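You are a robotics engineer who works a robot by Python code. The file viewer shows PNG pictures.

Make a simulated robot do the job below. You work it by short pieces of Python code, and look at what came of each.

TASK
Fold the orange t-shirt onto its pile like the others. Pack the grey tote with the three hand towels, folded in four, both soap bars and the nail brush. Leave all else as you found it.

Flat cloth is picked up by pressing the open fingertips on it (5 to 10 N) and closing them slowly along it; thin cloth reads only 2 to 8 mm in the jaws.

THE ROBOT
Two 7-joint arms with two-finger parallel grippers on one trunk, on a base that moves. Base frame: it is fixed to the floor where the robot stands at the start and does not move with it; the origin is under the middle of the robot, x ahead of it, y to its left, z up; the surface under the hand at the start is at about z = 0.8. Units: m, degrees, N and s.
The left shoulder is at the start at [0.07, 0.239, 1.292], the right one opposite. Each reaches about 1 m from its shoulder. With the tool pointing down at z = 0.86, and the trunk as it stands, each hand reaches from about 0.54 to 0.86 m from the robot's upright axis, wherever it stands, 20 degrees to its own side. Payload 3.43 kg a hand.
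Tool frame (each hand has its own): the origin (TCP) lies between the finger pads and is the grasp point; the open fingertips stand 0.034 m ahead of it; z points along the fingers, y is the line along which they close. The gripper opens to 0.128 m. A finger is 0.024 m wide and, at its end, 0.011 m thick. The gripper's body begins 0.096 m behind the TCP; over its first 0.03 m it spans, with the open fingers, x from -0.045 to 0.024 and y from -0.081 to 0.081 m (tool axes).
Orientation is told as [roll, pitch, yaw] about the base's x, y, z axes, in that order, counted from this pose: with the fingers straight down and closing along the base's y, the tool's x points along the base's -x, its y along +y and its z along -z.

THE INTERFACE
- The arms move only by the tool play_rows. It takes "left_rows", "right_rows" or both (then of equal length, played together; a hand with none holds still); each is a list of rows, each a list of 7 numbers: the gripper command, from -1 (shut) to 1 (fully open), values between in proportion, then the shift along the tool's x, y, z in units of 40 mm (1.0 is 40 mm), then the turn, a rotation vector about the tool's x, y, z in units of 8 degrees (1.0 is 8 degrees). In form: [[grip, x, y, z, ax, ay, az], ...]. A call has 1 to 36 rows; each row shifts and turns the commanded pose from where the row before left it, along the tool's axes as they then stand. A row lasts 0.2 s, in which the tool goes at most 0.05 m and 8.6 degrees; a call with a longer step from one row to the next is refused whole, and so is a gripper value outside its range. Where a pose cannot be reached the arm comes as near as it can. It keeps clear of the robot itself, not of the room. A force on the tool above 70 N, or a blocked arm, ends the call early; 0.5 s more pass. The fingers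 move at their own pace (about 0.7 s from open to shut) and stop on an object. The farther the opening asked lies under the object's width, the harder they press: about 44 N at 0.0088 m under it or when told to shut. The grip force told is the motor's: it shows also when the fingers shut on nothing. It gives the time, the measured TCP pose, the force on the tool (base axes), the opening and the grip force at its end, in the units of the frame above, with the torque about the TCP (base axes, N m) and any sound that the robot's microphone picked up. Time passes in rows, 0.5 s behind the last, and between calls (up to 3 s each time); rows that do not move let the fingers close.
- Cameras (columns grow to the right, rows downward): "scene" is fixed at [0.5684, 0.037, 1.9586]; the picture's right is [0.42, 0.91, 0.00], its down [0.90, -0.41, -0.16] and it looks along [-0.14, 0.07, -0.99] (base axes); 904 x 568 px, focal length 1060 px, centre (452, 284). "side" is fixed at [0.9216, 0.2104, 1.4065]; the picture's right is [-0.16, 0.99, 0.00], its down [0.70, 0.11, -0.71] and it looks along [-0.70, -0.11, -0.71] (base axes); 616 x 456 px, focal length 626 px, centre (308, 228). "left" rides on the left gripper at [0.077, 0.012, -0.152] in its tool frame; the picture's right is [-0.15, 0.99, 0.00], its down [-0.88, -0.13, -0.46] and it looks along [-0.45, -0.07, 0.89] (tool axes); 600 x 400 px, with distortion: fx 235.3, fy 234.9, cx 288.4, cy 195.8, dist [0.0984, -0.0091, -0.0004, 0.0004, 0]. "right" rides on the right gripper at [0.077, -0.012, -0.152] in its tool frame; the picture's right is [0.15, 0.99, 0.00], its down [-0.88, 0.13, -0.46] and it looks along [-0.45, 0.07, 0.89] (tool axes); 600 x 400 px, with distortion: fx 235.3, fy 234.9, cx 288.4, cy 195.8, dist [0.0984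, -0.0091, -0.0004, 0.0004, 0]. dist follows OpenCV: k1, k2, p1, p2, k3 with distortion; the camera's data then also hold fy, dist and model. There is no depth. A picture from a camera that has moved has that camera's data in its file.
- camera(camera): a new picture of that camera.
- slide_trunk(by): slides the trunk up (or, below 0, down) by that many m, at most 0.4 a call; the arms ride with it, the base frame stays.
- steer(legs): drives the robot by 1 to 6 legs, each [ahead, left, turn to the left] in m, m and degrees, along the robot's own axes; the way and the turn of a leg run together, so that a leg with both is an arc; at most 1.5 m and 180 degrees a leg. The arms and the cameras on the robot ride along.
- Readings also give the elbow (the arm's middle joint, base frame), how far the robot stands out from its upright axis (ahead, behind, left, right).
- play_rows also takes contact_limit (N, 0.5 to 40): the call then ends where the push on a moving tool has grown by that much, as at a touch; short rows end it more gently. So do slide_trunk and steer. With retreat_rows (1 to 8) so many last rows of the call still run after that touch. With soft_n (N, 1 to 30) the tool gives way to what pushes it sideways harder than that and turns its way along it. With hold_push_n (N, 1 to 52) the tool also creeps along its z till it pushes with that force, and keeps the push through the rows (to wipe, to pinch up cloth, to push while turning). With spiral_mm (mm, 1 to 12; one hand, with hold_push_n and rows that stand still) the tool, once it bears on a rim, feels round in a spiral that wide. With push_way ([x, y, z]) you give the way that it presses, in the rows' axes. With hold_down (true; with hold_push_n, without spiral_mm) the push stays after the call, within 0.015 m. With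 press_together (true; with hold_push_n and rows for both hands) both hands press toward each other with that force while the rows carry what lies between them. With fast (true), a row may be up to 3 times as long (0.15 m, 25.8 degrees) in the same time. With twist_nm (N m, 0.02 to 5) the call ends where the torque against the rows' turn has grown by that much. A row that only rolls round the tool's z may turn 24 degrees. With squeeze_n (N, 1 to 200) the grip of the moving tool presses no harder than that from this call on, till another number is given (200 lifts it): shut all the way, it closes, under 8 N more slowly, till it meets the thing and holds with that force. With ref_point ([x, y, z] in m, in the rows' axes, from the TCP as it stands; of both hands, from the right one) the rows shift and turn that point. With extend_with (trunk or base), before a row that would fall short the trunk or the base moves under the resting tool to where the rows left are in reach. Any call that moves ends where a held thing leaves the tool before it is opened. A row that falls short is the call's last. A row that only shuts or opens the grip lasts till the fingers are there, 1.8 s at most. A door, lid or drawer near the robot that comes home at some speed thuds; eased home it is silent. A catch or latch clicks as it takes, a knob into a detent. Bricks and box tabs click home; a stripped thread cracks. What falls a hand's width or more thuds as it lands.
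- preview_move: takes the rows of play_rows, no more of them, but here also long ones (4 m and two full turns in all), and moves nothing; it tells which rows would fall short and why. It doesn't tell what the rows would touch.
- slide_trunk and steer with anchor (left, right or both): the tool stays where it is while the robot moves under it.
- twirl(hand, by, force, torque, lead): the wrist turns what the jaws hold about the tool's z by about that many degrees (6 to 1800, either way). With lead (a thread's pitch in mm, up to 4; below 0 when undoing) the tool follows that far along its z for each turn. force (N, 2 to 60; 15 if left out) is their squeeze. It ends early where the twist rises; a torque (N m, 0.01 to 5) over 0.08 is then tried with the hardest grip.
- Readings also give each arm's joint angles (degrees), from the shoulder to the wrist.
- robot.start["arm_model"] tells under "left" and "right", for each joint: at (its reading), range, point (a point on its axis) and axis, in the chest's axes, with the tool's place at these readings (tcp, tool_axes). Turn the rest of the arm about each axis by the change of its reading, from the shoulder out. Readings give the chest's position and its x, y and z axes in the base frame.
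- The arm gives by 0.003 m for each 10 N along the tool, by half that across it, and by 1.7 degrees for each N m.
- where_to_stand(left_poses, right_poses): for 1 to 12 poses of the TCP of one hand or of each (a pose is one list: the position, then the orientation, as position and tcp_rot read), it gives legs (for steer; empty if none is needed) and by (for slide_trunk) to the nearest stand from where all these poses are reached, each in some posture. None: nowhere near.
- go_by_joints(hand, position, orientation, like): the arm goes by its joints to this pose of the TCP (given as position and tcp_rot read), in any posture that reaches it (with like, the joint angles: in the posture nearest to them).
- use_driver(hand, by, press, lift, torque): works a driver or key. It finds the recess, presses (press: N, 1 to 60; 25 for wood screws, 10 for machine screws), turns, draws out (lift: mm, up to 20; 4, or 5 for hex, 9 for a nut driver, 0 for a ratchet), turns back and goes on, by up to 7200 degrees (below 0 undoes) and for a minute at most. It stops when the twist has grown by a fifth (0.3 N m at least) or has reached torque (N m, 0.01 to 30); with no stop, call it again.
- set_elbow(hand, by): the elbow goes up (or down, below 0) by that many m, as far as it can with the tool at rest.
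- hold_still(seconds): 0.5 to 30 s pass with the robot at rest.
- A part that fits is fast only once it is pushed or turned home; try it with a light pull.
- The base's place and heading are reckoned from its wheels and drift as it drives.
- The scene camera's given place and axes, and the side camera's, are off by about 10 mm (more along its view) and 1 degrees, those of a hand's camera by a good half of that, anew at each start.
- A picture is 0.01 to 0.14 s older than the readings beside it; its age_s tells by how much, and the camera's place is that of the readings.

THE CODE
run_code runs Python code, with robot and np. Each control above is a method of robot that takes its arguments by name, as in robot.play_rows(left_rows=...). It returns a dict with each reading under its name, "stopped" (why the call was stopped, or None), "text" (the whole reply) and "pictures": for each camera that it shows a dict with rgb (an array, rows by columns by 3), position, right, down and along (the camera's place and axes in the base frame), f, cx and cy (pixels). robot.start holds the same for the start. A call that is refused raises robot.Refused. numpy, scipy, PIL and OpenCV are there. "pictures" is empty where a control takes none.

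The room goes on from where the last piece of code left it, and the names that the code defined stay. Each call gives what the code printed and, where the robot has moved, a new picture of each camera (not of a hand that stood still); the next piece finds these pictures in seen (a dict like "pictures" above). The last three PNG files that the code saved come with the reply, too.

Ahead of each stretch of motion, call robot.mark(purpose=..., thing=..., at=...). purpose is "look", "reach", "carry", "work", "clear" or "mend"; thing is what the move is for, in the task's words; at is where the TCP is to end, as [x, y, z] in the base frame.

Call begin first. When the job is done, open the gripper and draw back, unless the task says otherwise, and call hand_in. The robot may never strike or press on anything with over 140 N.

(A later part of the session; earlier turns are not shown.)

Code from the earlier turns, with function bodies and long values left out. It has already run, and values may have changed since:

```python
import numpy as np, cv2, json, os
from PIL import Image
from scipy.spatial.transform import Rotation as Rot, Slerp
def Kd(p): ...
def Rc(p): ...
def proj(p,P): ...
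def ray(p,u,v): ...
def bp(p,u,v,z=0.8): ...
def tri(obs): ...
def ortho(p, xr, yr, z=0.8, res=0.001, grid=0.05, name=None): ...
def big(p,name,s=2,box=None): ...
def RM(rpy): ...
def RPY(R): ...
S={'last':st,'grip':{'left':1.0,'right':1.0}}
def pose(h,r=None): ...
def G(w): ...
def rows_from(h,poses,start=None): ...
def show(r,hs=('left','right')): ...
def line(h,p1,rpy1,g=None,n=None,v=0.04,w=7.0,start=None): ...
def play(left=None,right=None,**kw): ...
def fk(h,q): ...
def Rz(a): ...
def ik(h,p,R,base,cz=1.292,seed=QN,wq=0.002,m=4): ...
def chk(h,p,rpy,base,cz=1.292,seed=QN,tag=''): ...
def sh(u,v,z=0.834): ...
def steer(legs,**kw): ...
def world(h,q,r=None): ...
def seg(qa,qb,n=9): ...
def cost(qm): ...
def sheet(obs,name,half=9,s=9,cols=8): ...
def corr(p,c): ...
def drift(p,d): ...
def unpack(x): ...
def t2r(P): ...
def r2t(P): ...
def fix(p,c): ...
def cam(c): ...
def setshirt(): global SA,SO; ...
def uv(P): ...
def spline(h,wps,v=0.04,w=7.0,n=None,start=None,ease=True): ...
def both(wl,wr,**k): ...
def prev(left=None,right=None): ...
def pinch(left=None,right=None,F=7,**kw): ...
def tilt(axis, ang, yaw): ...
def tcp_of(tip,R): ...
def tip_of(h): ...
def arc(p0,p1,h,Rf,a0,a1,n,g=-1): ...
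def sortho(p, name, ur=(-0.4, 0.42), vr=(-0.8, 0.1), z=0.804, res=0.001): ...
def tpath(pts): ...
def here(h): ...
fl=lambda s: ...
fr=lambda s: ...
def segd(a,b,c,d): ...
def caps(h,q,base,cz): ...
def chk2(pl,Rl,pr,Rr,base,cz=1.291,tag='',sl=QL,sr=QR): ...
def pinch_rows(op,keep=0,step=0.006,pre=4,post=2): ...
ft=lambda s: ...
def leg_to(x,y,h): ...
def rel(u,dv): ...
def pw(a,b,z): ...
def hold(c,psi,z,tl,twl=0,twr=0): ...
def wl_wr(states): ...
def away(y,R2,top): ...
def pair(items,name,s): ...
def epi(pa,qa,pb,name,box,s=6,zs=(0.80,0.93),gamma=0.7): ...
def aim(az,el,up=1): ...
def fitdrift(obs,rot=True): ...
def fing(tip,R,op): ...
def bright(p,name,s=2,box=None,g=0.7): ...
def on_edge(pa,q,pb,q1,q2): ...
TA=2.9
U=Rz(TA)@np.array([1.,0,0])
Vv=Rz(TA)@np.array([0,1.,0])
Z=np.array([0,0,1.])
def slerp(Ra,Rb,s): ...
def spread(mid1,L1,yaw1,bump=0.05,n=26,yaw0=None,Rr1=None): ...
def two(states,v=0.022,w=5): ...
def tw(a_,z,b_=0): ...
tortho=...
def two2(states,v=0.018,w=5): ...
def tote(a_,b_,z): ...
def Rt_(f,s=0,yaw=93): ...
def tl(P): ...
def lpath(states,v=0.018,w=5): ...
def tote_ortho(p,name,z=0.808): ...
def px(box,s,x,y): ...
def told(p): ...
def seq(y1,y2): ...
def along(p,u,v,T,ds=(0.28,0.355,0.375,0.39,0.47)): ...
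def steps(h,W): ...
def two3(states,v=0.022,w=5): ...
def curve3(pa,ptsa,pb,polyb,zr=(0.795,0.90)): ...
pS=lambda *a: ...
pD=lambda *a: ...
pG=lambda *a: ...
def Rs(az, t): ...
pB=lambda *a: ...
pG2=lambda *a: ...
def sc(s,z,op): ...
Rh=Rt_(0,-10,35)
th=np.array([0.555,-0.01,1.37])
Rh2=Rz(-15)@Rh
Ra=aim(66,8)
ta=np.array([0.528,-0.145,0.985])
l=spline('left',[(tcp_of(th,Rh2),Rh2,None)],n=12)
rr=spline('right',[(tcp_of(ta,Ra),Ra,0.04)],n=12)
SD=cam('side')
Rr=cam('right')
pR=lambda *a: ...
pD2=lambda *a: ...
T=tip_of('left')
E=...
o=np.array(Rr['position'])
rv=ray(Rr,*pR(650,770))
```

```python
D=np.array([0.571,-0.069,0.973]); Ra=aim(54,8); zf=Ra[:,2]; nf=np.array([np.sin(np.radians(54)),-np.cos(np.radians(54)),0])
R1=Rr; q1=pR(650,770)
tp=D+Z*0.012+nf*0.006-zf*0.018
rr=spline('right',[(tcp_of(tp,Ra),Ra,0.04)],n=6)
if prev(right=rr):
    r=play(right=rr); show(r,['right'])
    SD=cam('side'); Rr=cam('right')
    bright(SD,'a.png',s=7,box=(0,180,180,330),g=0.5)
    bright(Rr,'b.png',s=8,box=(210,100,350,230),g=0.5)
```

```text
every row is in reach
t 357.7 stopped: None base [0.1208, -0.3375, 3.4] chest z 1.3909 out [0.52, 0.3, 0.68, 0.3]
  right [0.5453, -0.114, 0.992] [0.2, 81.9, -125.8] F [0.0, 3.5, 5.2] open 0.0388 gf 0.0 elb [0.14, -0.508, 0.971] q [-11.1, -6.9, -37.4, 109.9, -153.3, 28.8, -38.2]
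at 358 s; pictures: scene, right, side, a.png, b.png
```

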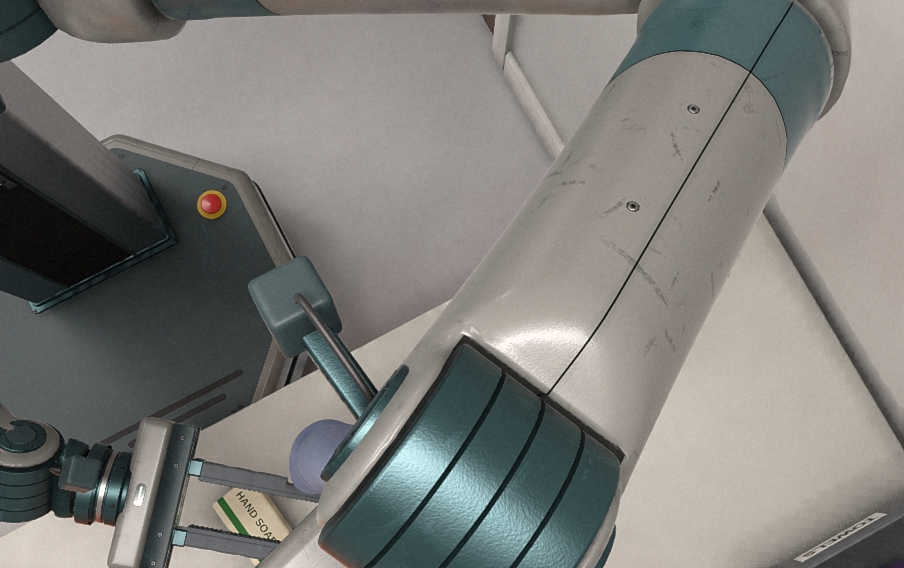

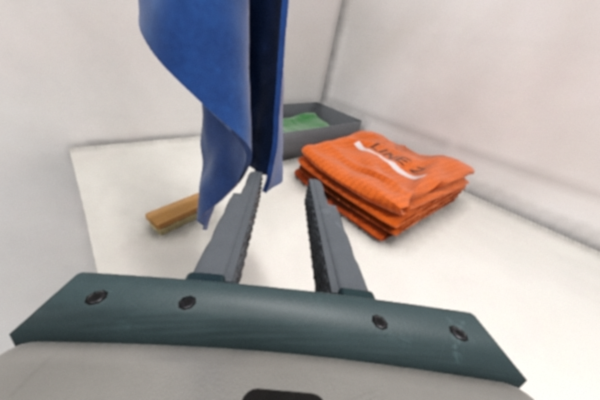

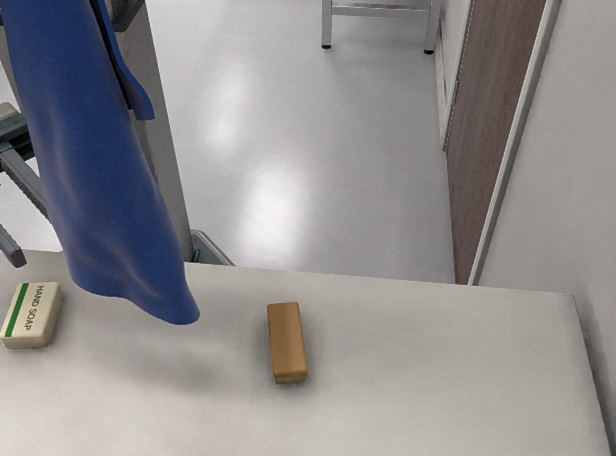

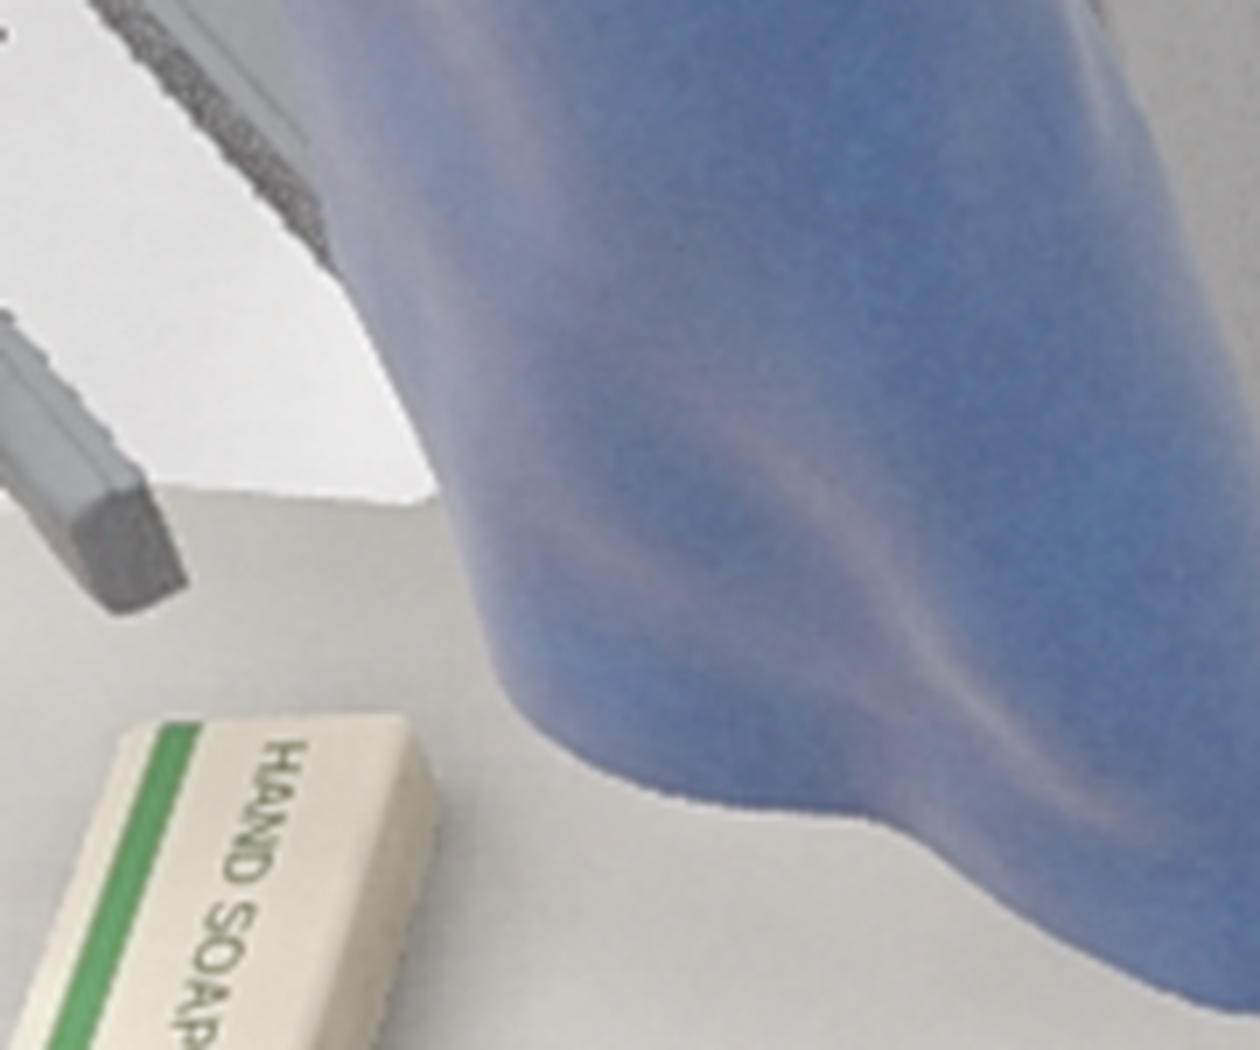

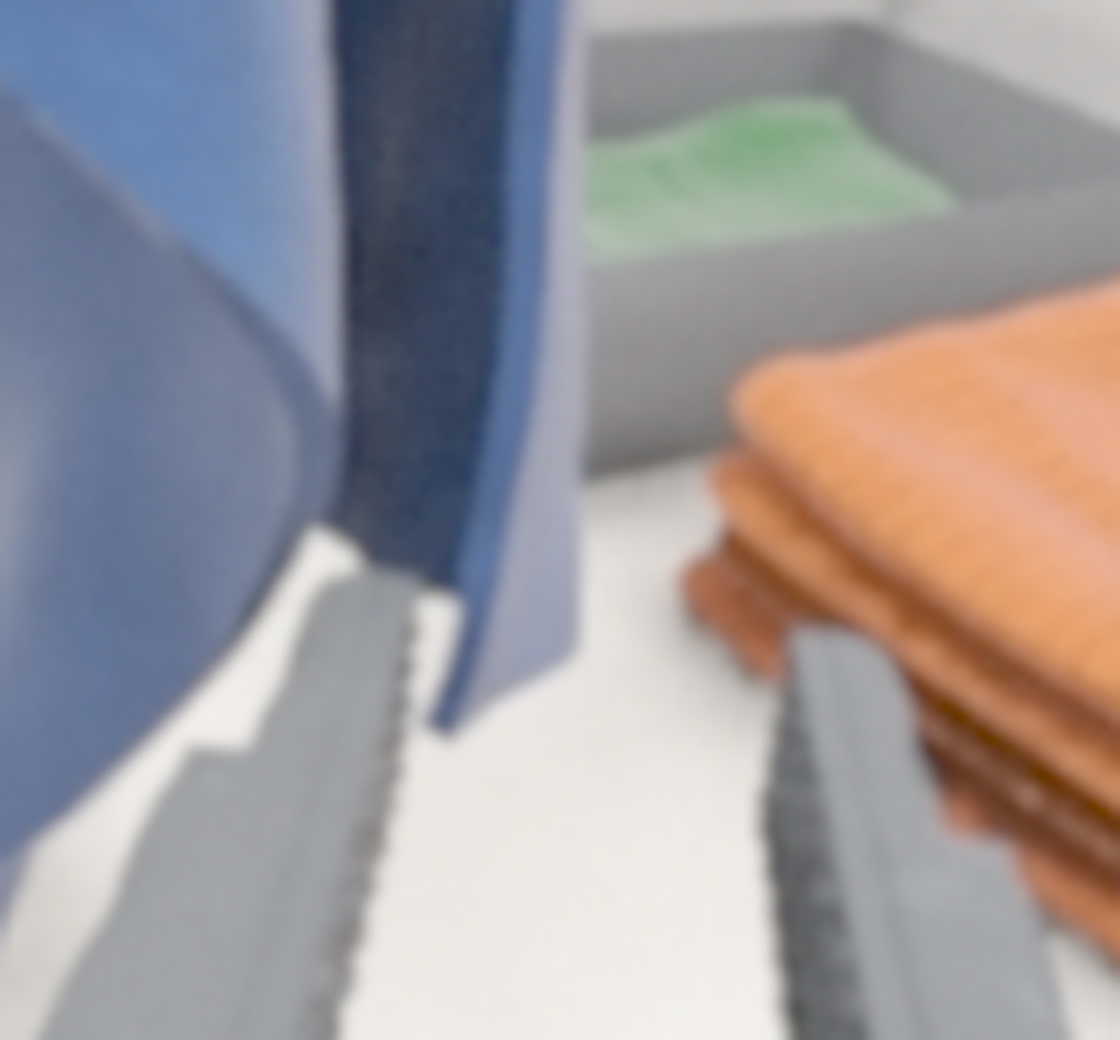

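```python
pR2=lambda *a: px((210,100),8,*a)
X,res=tri([(R1,*q1),(Rr,*pR2(442,738))]); print(X,res,np.linalg.norm(X-T), (X-tip_of('right'))@np.array([zf,nf,Z]).T)
X,res=tri([(R1,*pR(800,728)),(Rr,*pR2(578,655))]); print(X,res,np.linalg.norm(X-T), (X-tip_of('right'))@np.array([zf,nf,Z]).T)
R2=cam('right'); bright(R2,'b.png',s=8,box=(210,100,350,230),g=0.5)
```

```text
[ 0.57   -0.0606  0.9669] [0.0052715903913355755, 0.005271590391335403] 0.40649941811239004 [ 0.0266 -0.0114 -0.0203]
[ 0.6    -0.046   0.9638] [0.004628956421679265, 0.0046289564216791855] 0.4103309310719855 [ 0.0563  0.0042 -0.0234]
at 359 s; pictures: b.png
```

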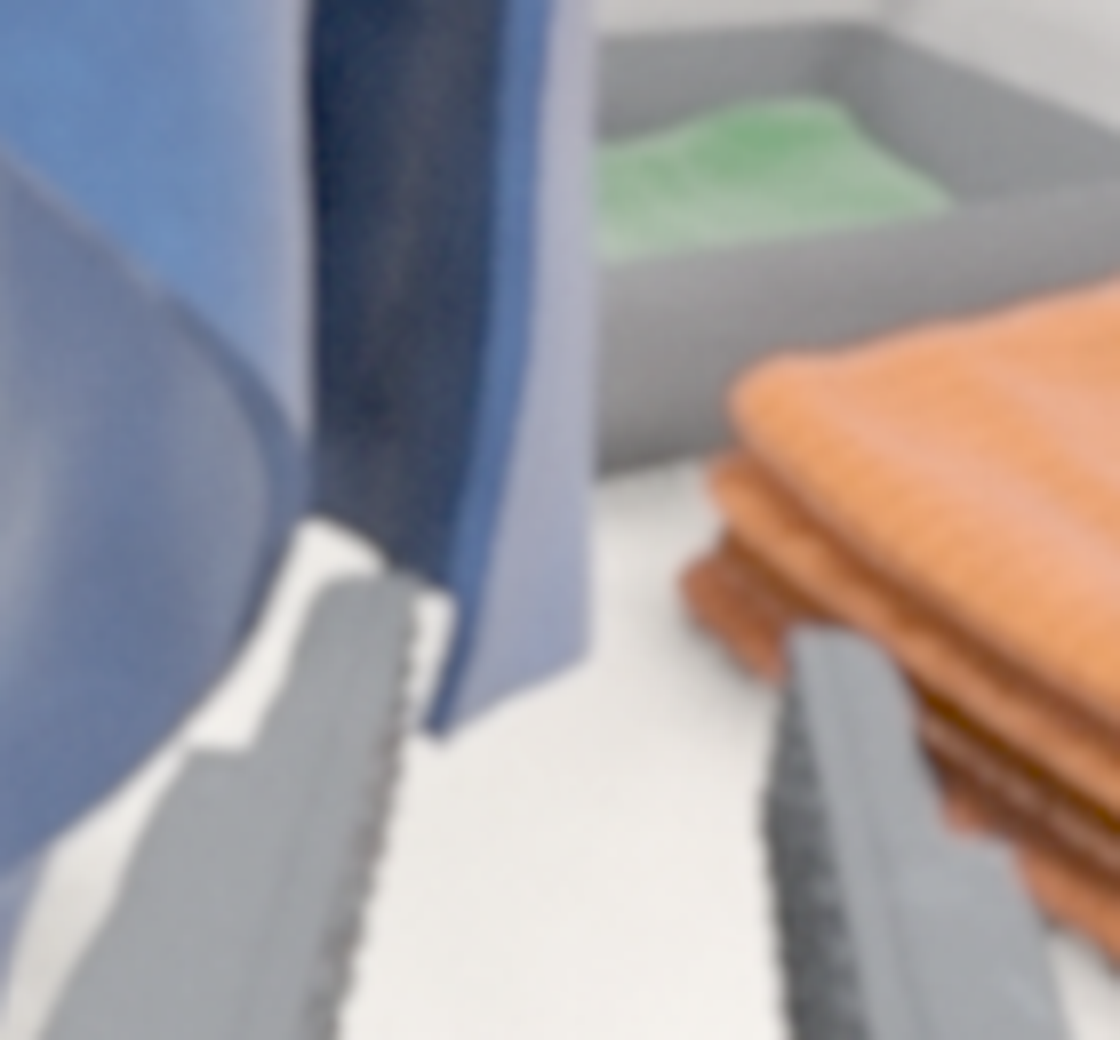

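```python
o=np.array(R2['position']); rv=ray(R2,*pR2(435,742)); ts=np.arange(0.18,0.3,0.001); Ps=o+np.outer(ts,rv); D=Ps[np.argmin(abs(np.linalg.norm(Ps-T,axis=1)-0.405))]
rel=(D-tip_of('right'))@np.array([zf,nf,Z]).T; print(D,rel)
tD=D+Z*0.011+nf*0.010+zf*0.030
robot.mark(purpose="reach", thing="blue hand towel", at=[float(v) for v in tcp_of(tD,Ra)])
rr=tpath([here('right'),(tD-zf*0.036,Ra,0.04,2),(tD,Ra,0.04,3),(tD-nf*0.002,Ra,0.02,2),(tD-nf*0.002,Ra,0,1),(tD-nf*0.002,Ra,0,1)])
if prev(right=rr):
    r=play(right=rr); show(r,['left','right'])
    Rr=cam('right'); SD=cam('side'); bright(Rr,'a.png',s=6,box=(190,70,380,250),g=0.5); bright(SD,'b.png',s=6,box=(0,180,200,340),g=0.5)
```

```text
[ 0.5613 -0.0643  0.9686] [ 0.0183 -0.0163 -0.0186]
every row is in reach
t 361.6 stopped: None base [0.1208, -0.3374, 3.4] chest z 1.3905 out [0.52, 0.3, 0.68, 0.3]
  left [0.5562, -0.005, 1.4042] [-8.6, 5.5, 19.5] F [0.0, -0.3, -0.3] open 0.0029 gf 12.2 elb [0.378, 0.27, 1.482] q [110.1, 60.0, -74.0, 114.0, 122.1, -108.0, 80.7]
  right [0.5658, -0.0725, 0.9806] [-0.2, 81.8, -126.2] F [0.1, 3.3, 5.6] open 0.0029 gf 44.2 elb [0.189, -0.5, 0.968] q [-4.2, -7.2, -43.1, 101.9, -163.3, 23.7, -24.6]
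at 362 s; pictures: scene, right, side, a.png, b.png
```

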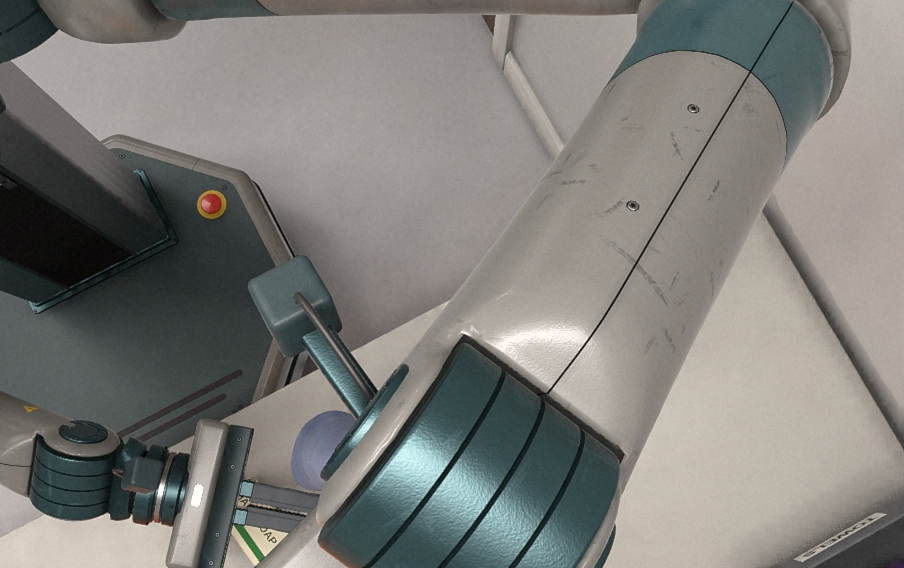

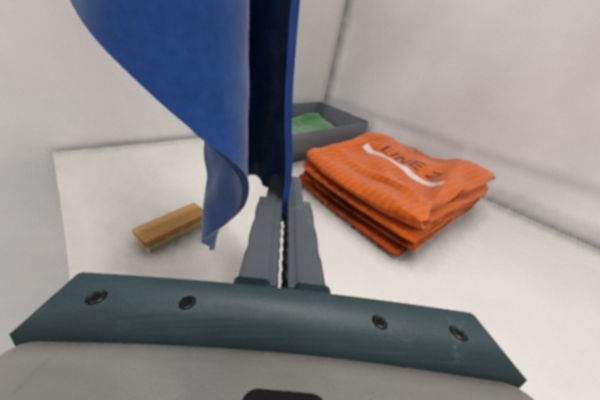

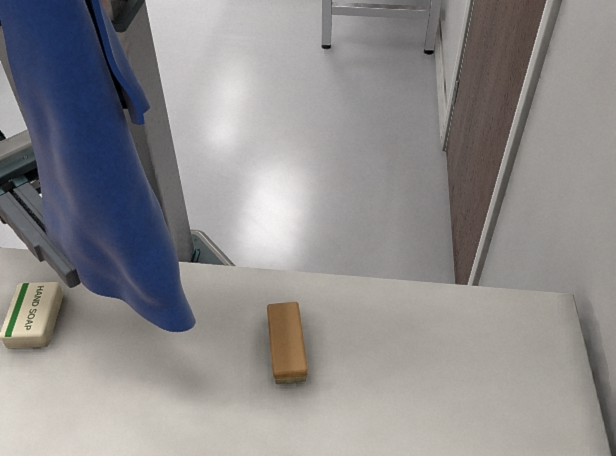

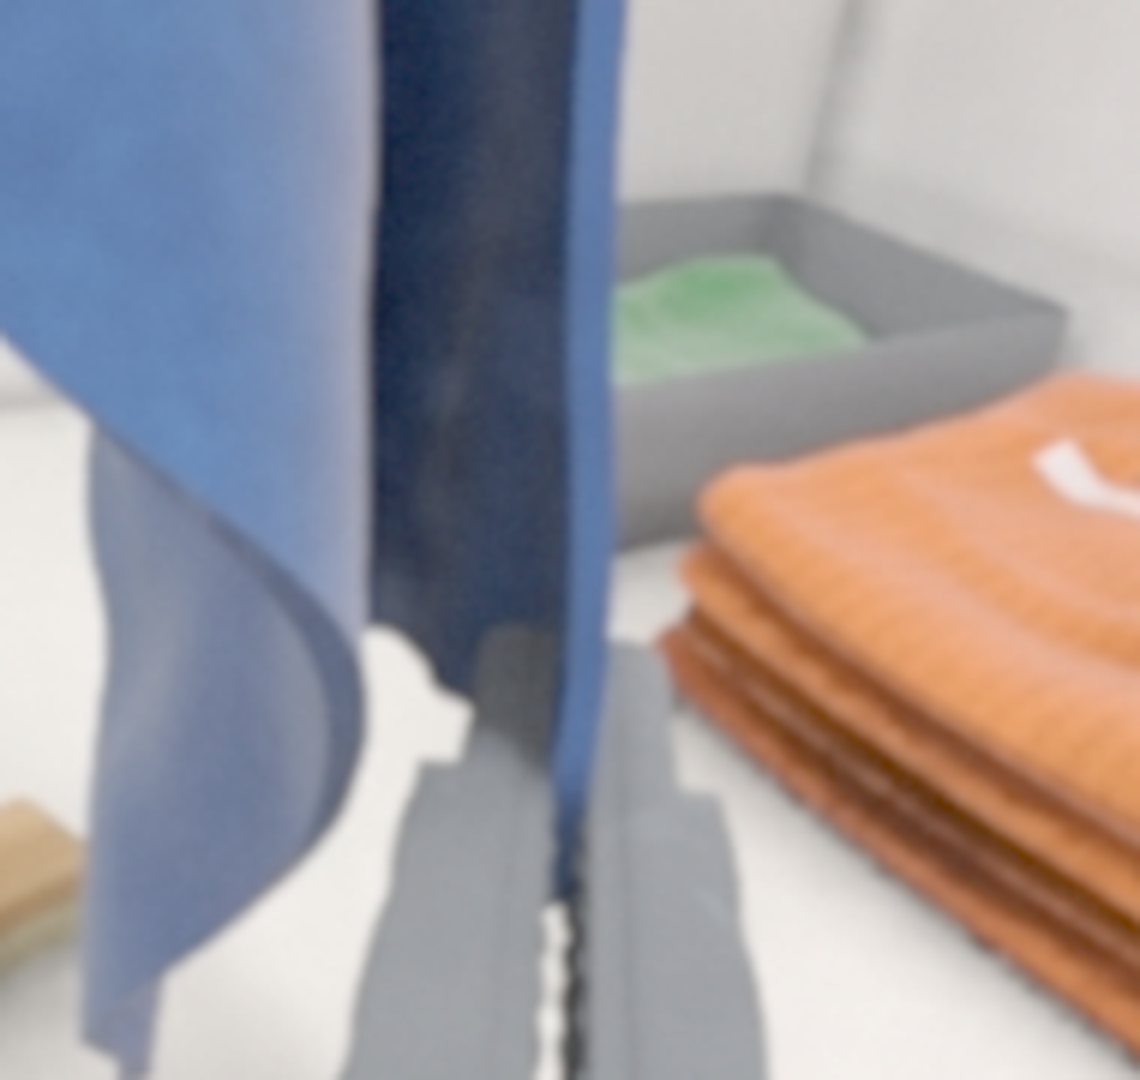

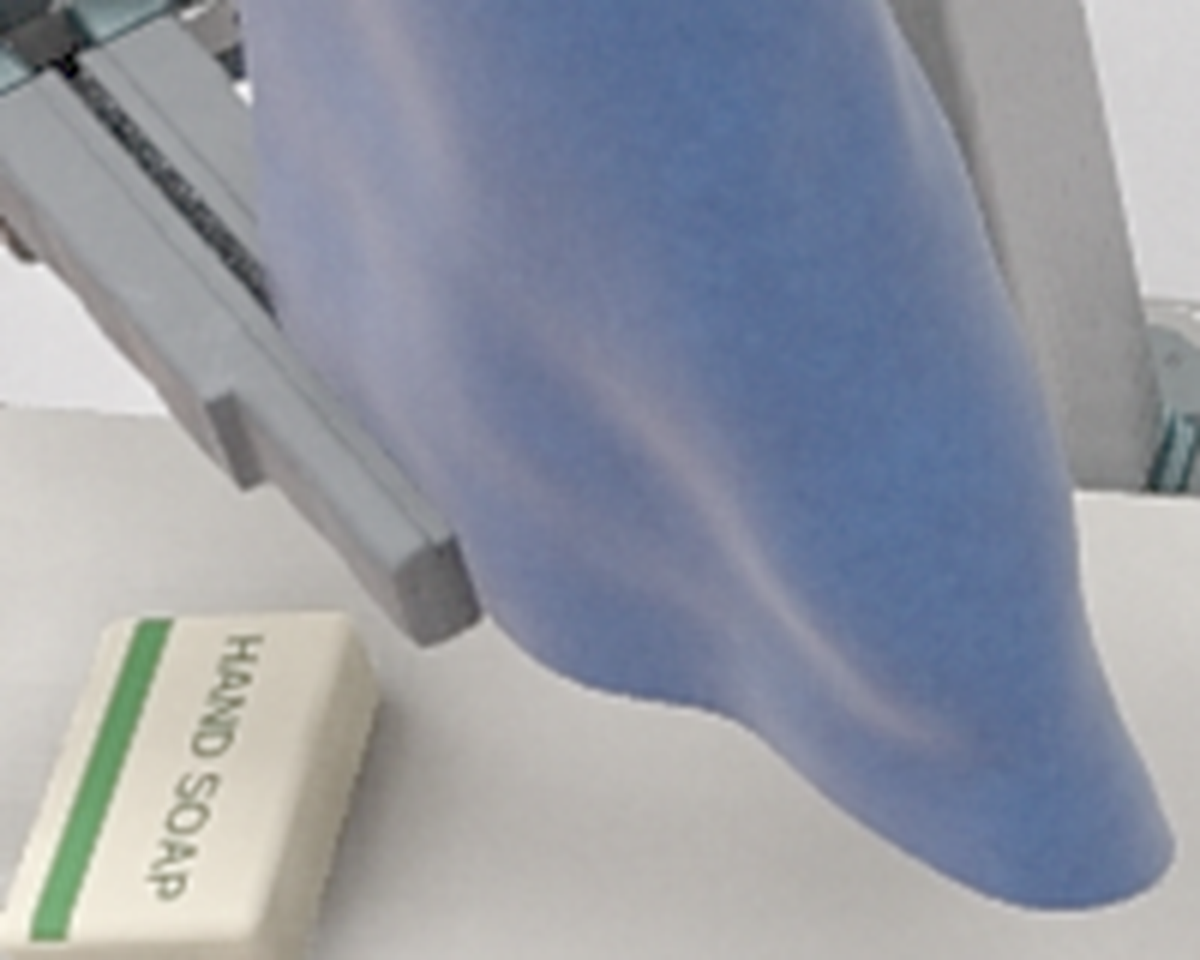

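```python
l,rr=spread([0.635,-0.37,1.16],0.366,TA-90,n=26)
# lean the left fingers toward the other hand on the way, as they hold the corner along its diagonal
l2=[]
for i,(p_,R,g_) in enumerate(l):
    tp_=p_+R[:,2]*0.034; R2_=Rot.from_rotvec(U*np.radians(-18*(i+1)/len(l))).as_matrix()@R; l2.append((tcp_of(tp_,R2_),R2_,g_))
print(steps('left',l2),steps('right',rr))
robot.mark(purpose="work", thing="blue hand towel", at=[float(v) for v in l2[-1][0]])
if prev(left=l2,right=rr):
    r=play(left=l2,right=rr); show(r,['left','right'])
    L=cam('left'); Rr=cam('right'); bright(L,'a.png',s=2,g=0.55); bright(Rr,'b.png',s=2,g=0.55)
```

```text
(np.float64(0.0211), np.float64(4.22)) (np.float64(0.0325), np.float64(5.12))
every row is in reach
t 368.3 stopped: None base [0.1208, -0.3374, 3.4] chest z 1.3875 out [0.58, 0.3, 0.6, 0.62]
  left [0.6248, -0.176, 1.1906] [0.2, -17.7, -87.3] F [0.1, -0.5, 0.1] open 0.0029 gf 11.2 elb [0.482, 0.201, 1.359] q [83.5, 45.1, -76.4, 120.8, 94.8, -82.8, -15.0]
  right [0.6447, -0.5521, 1.1937] [0.2, 0.1, -86.9] F [-0.9, 0.2, -0.5] open 0.0029 gf 44.5 elb [0.521, -0.86, 1.352] q [81.4, 48.7, -71.1, 121.1, -88.9, 103.3, -18.4]
at 368 s; pictures: scene, right, left, side, a.png, b.png
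```

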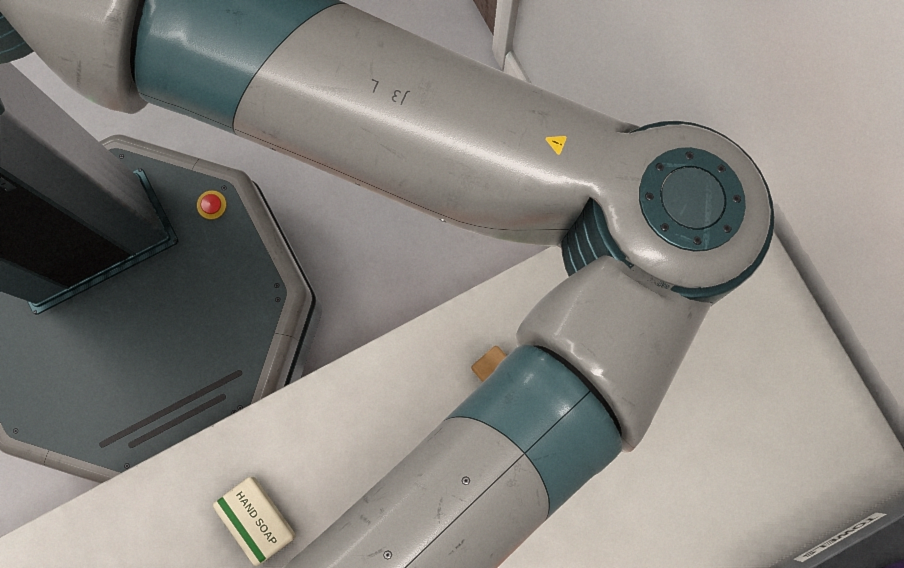

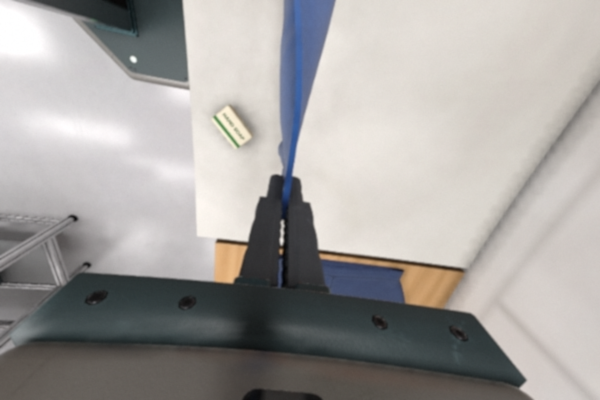

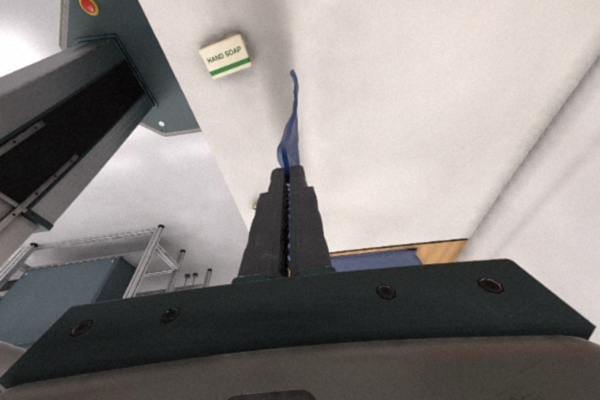

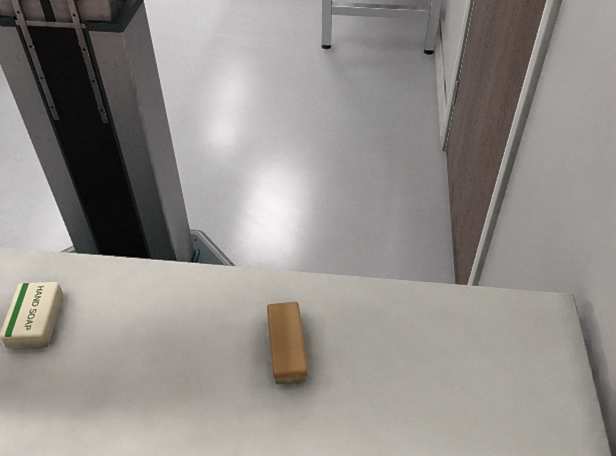

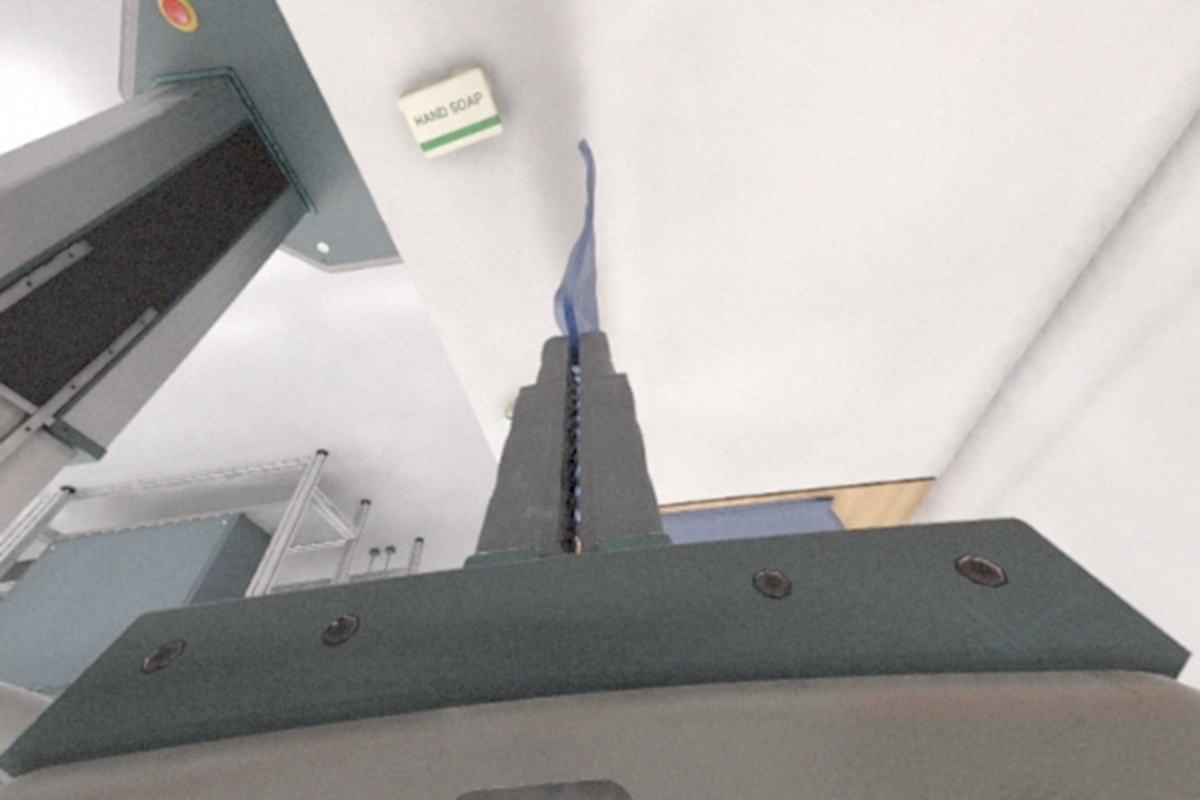

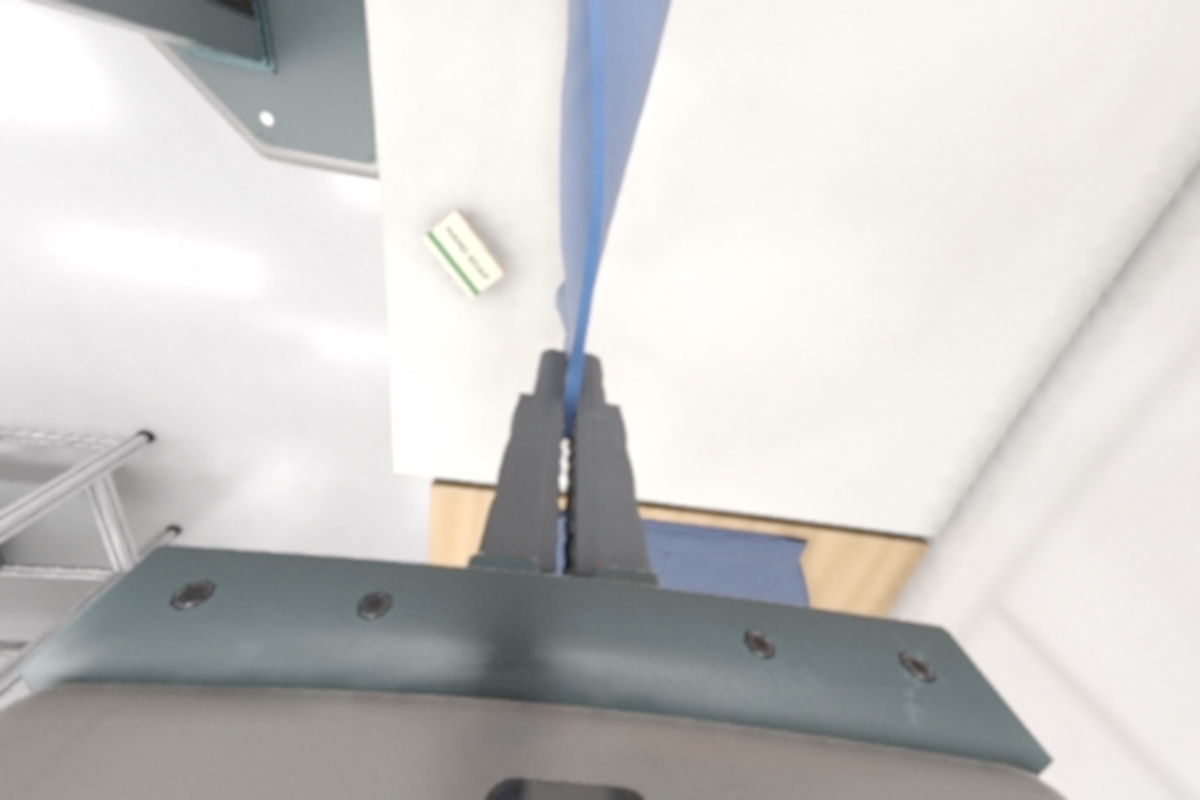

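```python
def RL(ln,s=-18): return tilt(Vv,-ln,0)@RM([0,0,0]).T@Rot.from_rotvec(U*np.radians(s)).as_matrix()@RM([0,0,TA-90])
def two4(states,v=0.022,w=5):
    wl=[];wr=[]
    for tl_,tr_,ln,op in states:
        Rl=RL(ln); R=tilt(Vv,-ln,TA-90); wl.append((tcp_of(tl_,Rl),Rl,op)); wr.append((tcp_of(tr_,R),R,op))
    return both(wl,wr,v=v,w=w)
print(RPY(RL(0)),RPY(RL(32)),RL(32)[:,2])
st=[(0.01,1.085,0.372,0),(0.05,1.064,0.374,-3),(0.105,1.052,0.374,-5),(0.17,0.99,0.374,-5),(0.225,0.925,0.374,1)]
l,rr=two4([(tw(a_,z_+0.012,L_/2),tw(a_,z_,-L_/2),ln,None) for a_,z_,L_,ln in st])
robot.mark(purpose="work", thing="blue hand towel", at=[float(v) for v in l[-1][0]])
if prev(left=l,right=rr):
    r=play(left=l,right=rr); show(r,['left','right'])
    L=cam('left'); Rr=cam('right'); _=tortho(L,'a.png'); _=tortho(Rr,'b.png')
```

```text
[ -0.  -18.  -87.1] [ 33.306  -15.1924 -96.8695] [ 0.519  -0.2831 -0.8065]
every row is in reach
t 372.6 stopped: None base [0.1208, -0.3374, 3.4] chest z 1.3912 out [0.8, 0.3, 0.47, 0.49]
  left [0.8484, -0.1615, 0.969] [1.1, -18.1, -87.4] F [-0.1, -0.1, 0.7] open 0.0029 gf 11.7 elb [0.544, 0.074, 1.255] q [69.5, 24.9, -81.0, 62.9, 87.7, -70.0, -56.1]
  right [0.8687, -0.5456, 0.9588] [1.0, -0.1, -87.3] F [-0.8, 0.4, -0.2] open 0.0029 gf 43.7 elb [0.581, -0.728, 1.262] q [70.1, 28.0, -82.4, 63.5, -105.7, 79.6, -53.8]
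at 373 s; pictures: scene, right, left, side, a.png, b.png
```

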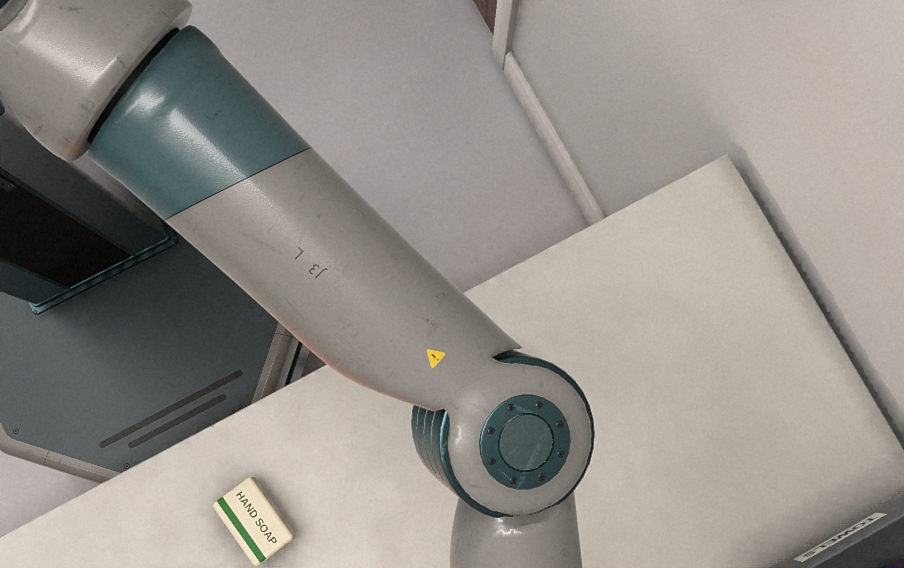

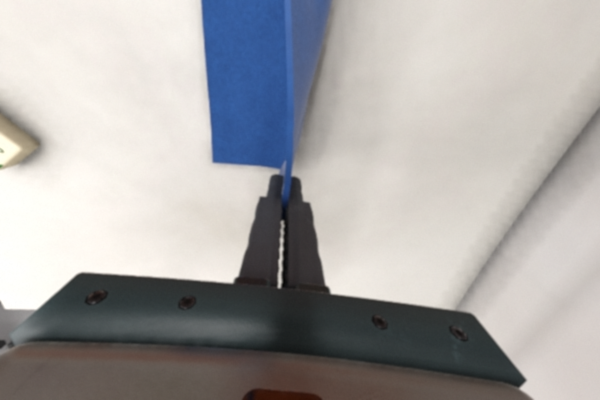

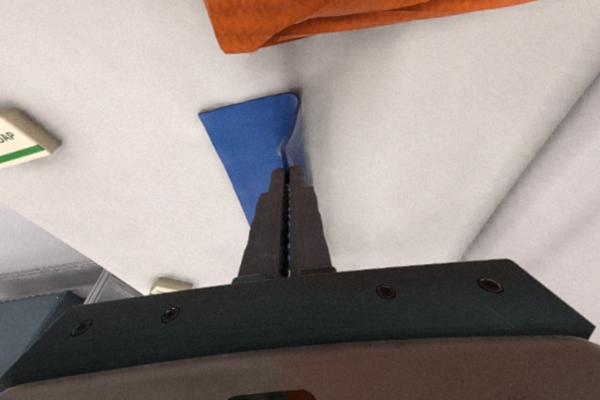

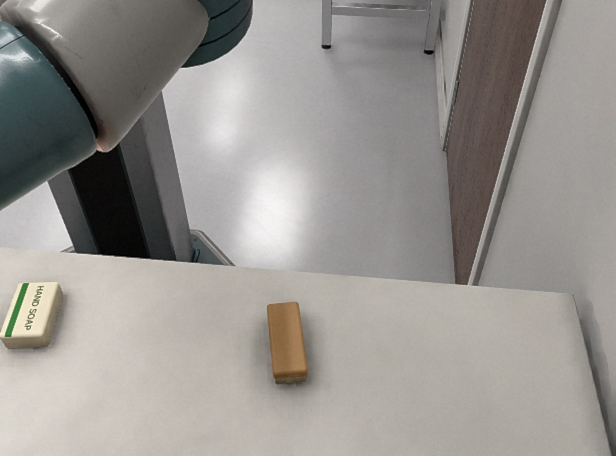

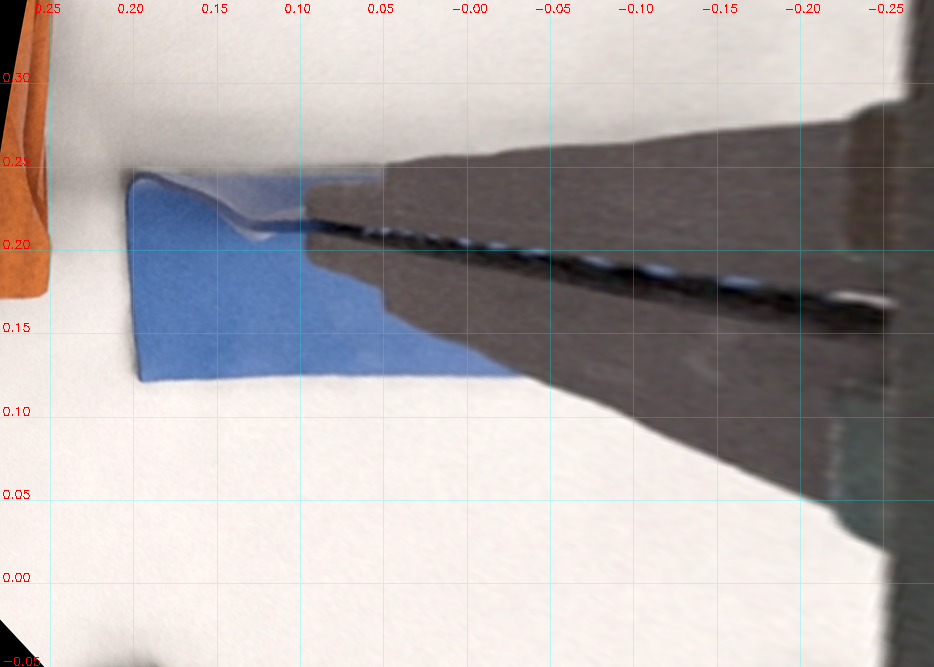

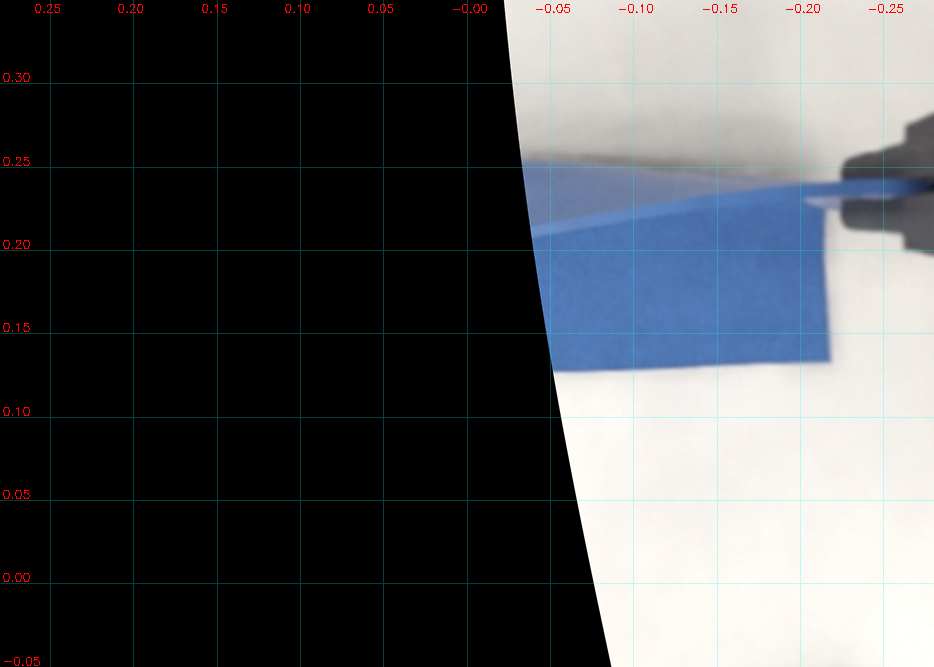

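```python
l,rr=two4([(tw(0.218,0.926,0.181),tw(0.232,0.912,-0.198),9,None),(tw(0.172,0.882,0.178),tw(0.196,0.870,-0.204),23,None),(tw(0.138,0.824,0.178),tw(0.166,0.823,-0.205),32,None)],v=0.018,w=5)
robot.mark(purpose="work", thing="blue hand towel", at=[float(v) for v in l[-1][0]])
if prev(left=l,right=rr):
    r=play(left=l,right=rr); show(r,['left','right'])
    L=cam('left'); Rr=cam('right'); bright(L,'c.png',s=4,box=(160,20,420,250),g=0.55); _=tortho(L,'a.png',z=0.808); _=tortho(Rr,'b.png',z=0.808)
```

```text
every row is in reach
t 375.4 stopped: None base [0.1208, -0.3374, 3.4] chest z 1.3912 out [0.69, 0.3, 0.55, 0.58]
  left [0.7455, -0.1756, 0.8529] [33.2, -15.2, -96.9] F [-0.2, -1.1, 3.5] open 0.0029 gf 12.3 elb [0.433, 0.151, 1.156] q [48.6, 37.4, -84.7, 96.1, 29.2, -44.7, -19.8]
  right [0.7931, -0.5683, 0.8519] [32.0, 0.4, -87.0] F [0.7, 1.7, 2.7] open 0.0029 gf 43.5 elb [0.479, -0.828, 1.183] q [51.3, 42.8, -86.0, 94.0, -153.1, 55.2, -18.9]
at 375 s; pictures: scene, right, left, side, c.png, a.png, b.png
```

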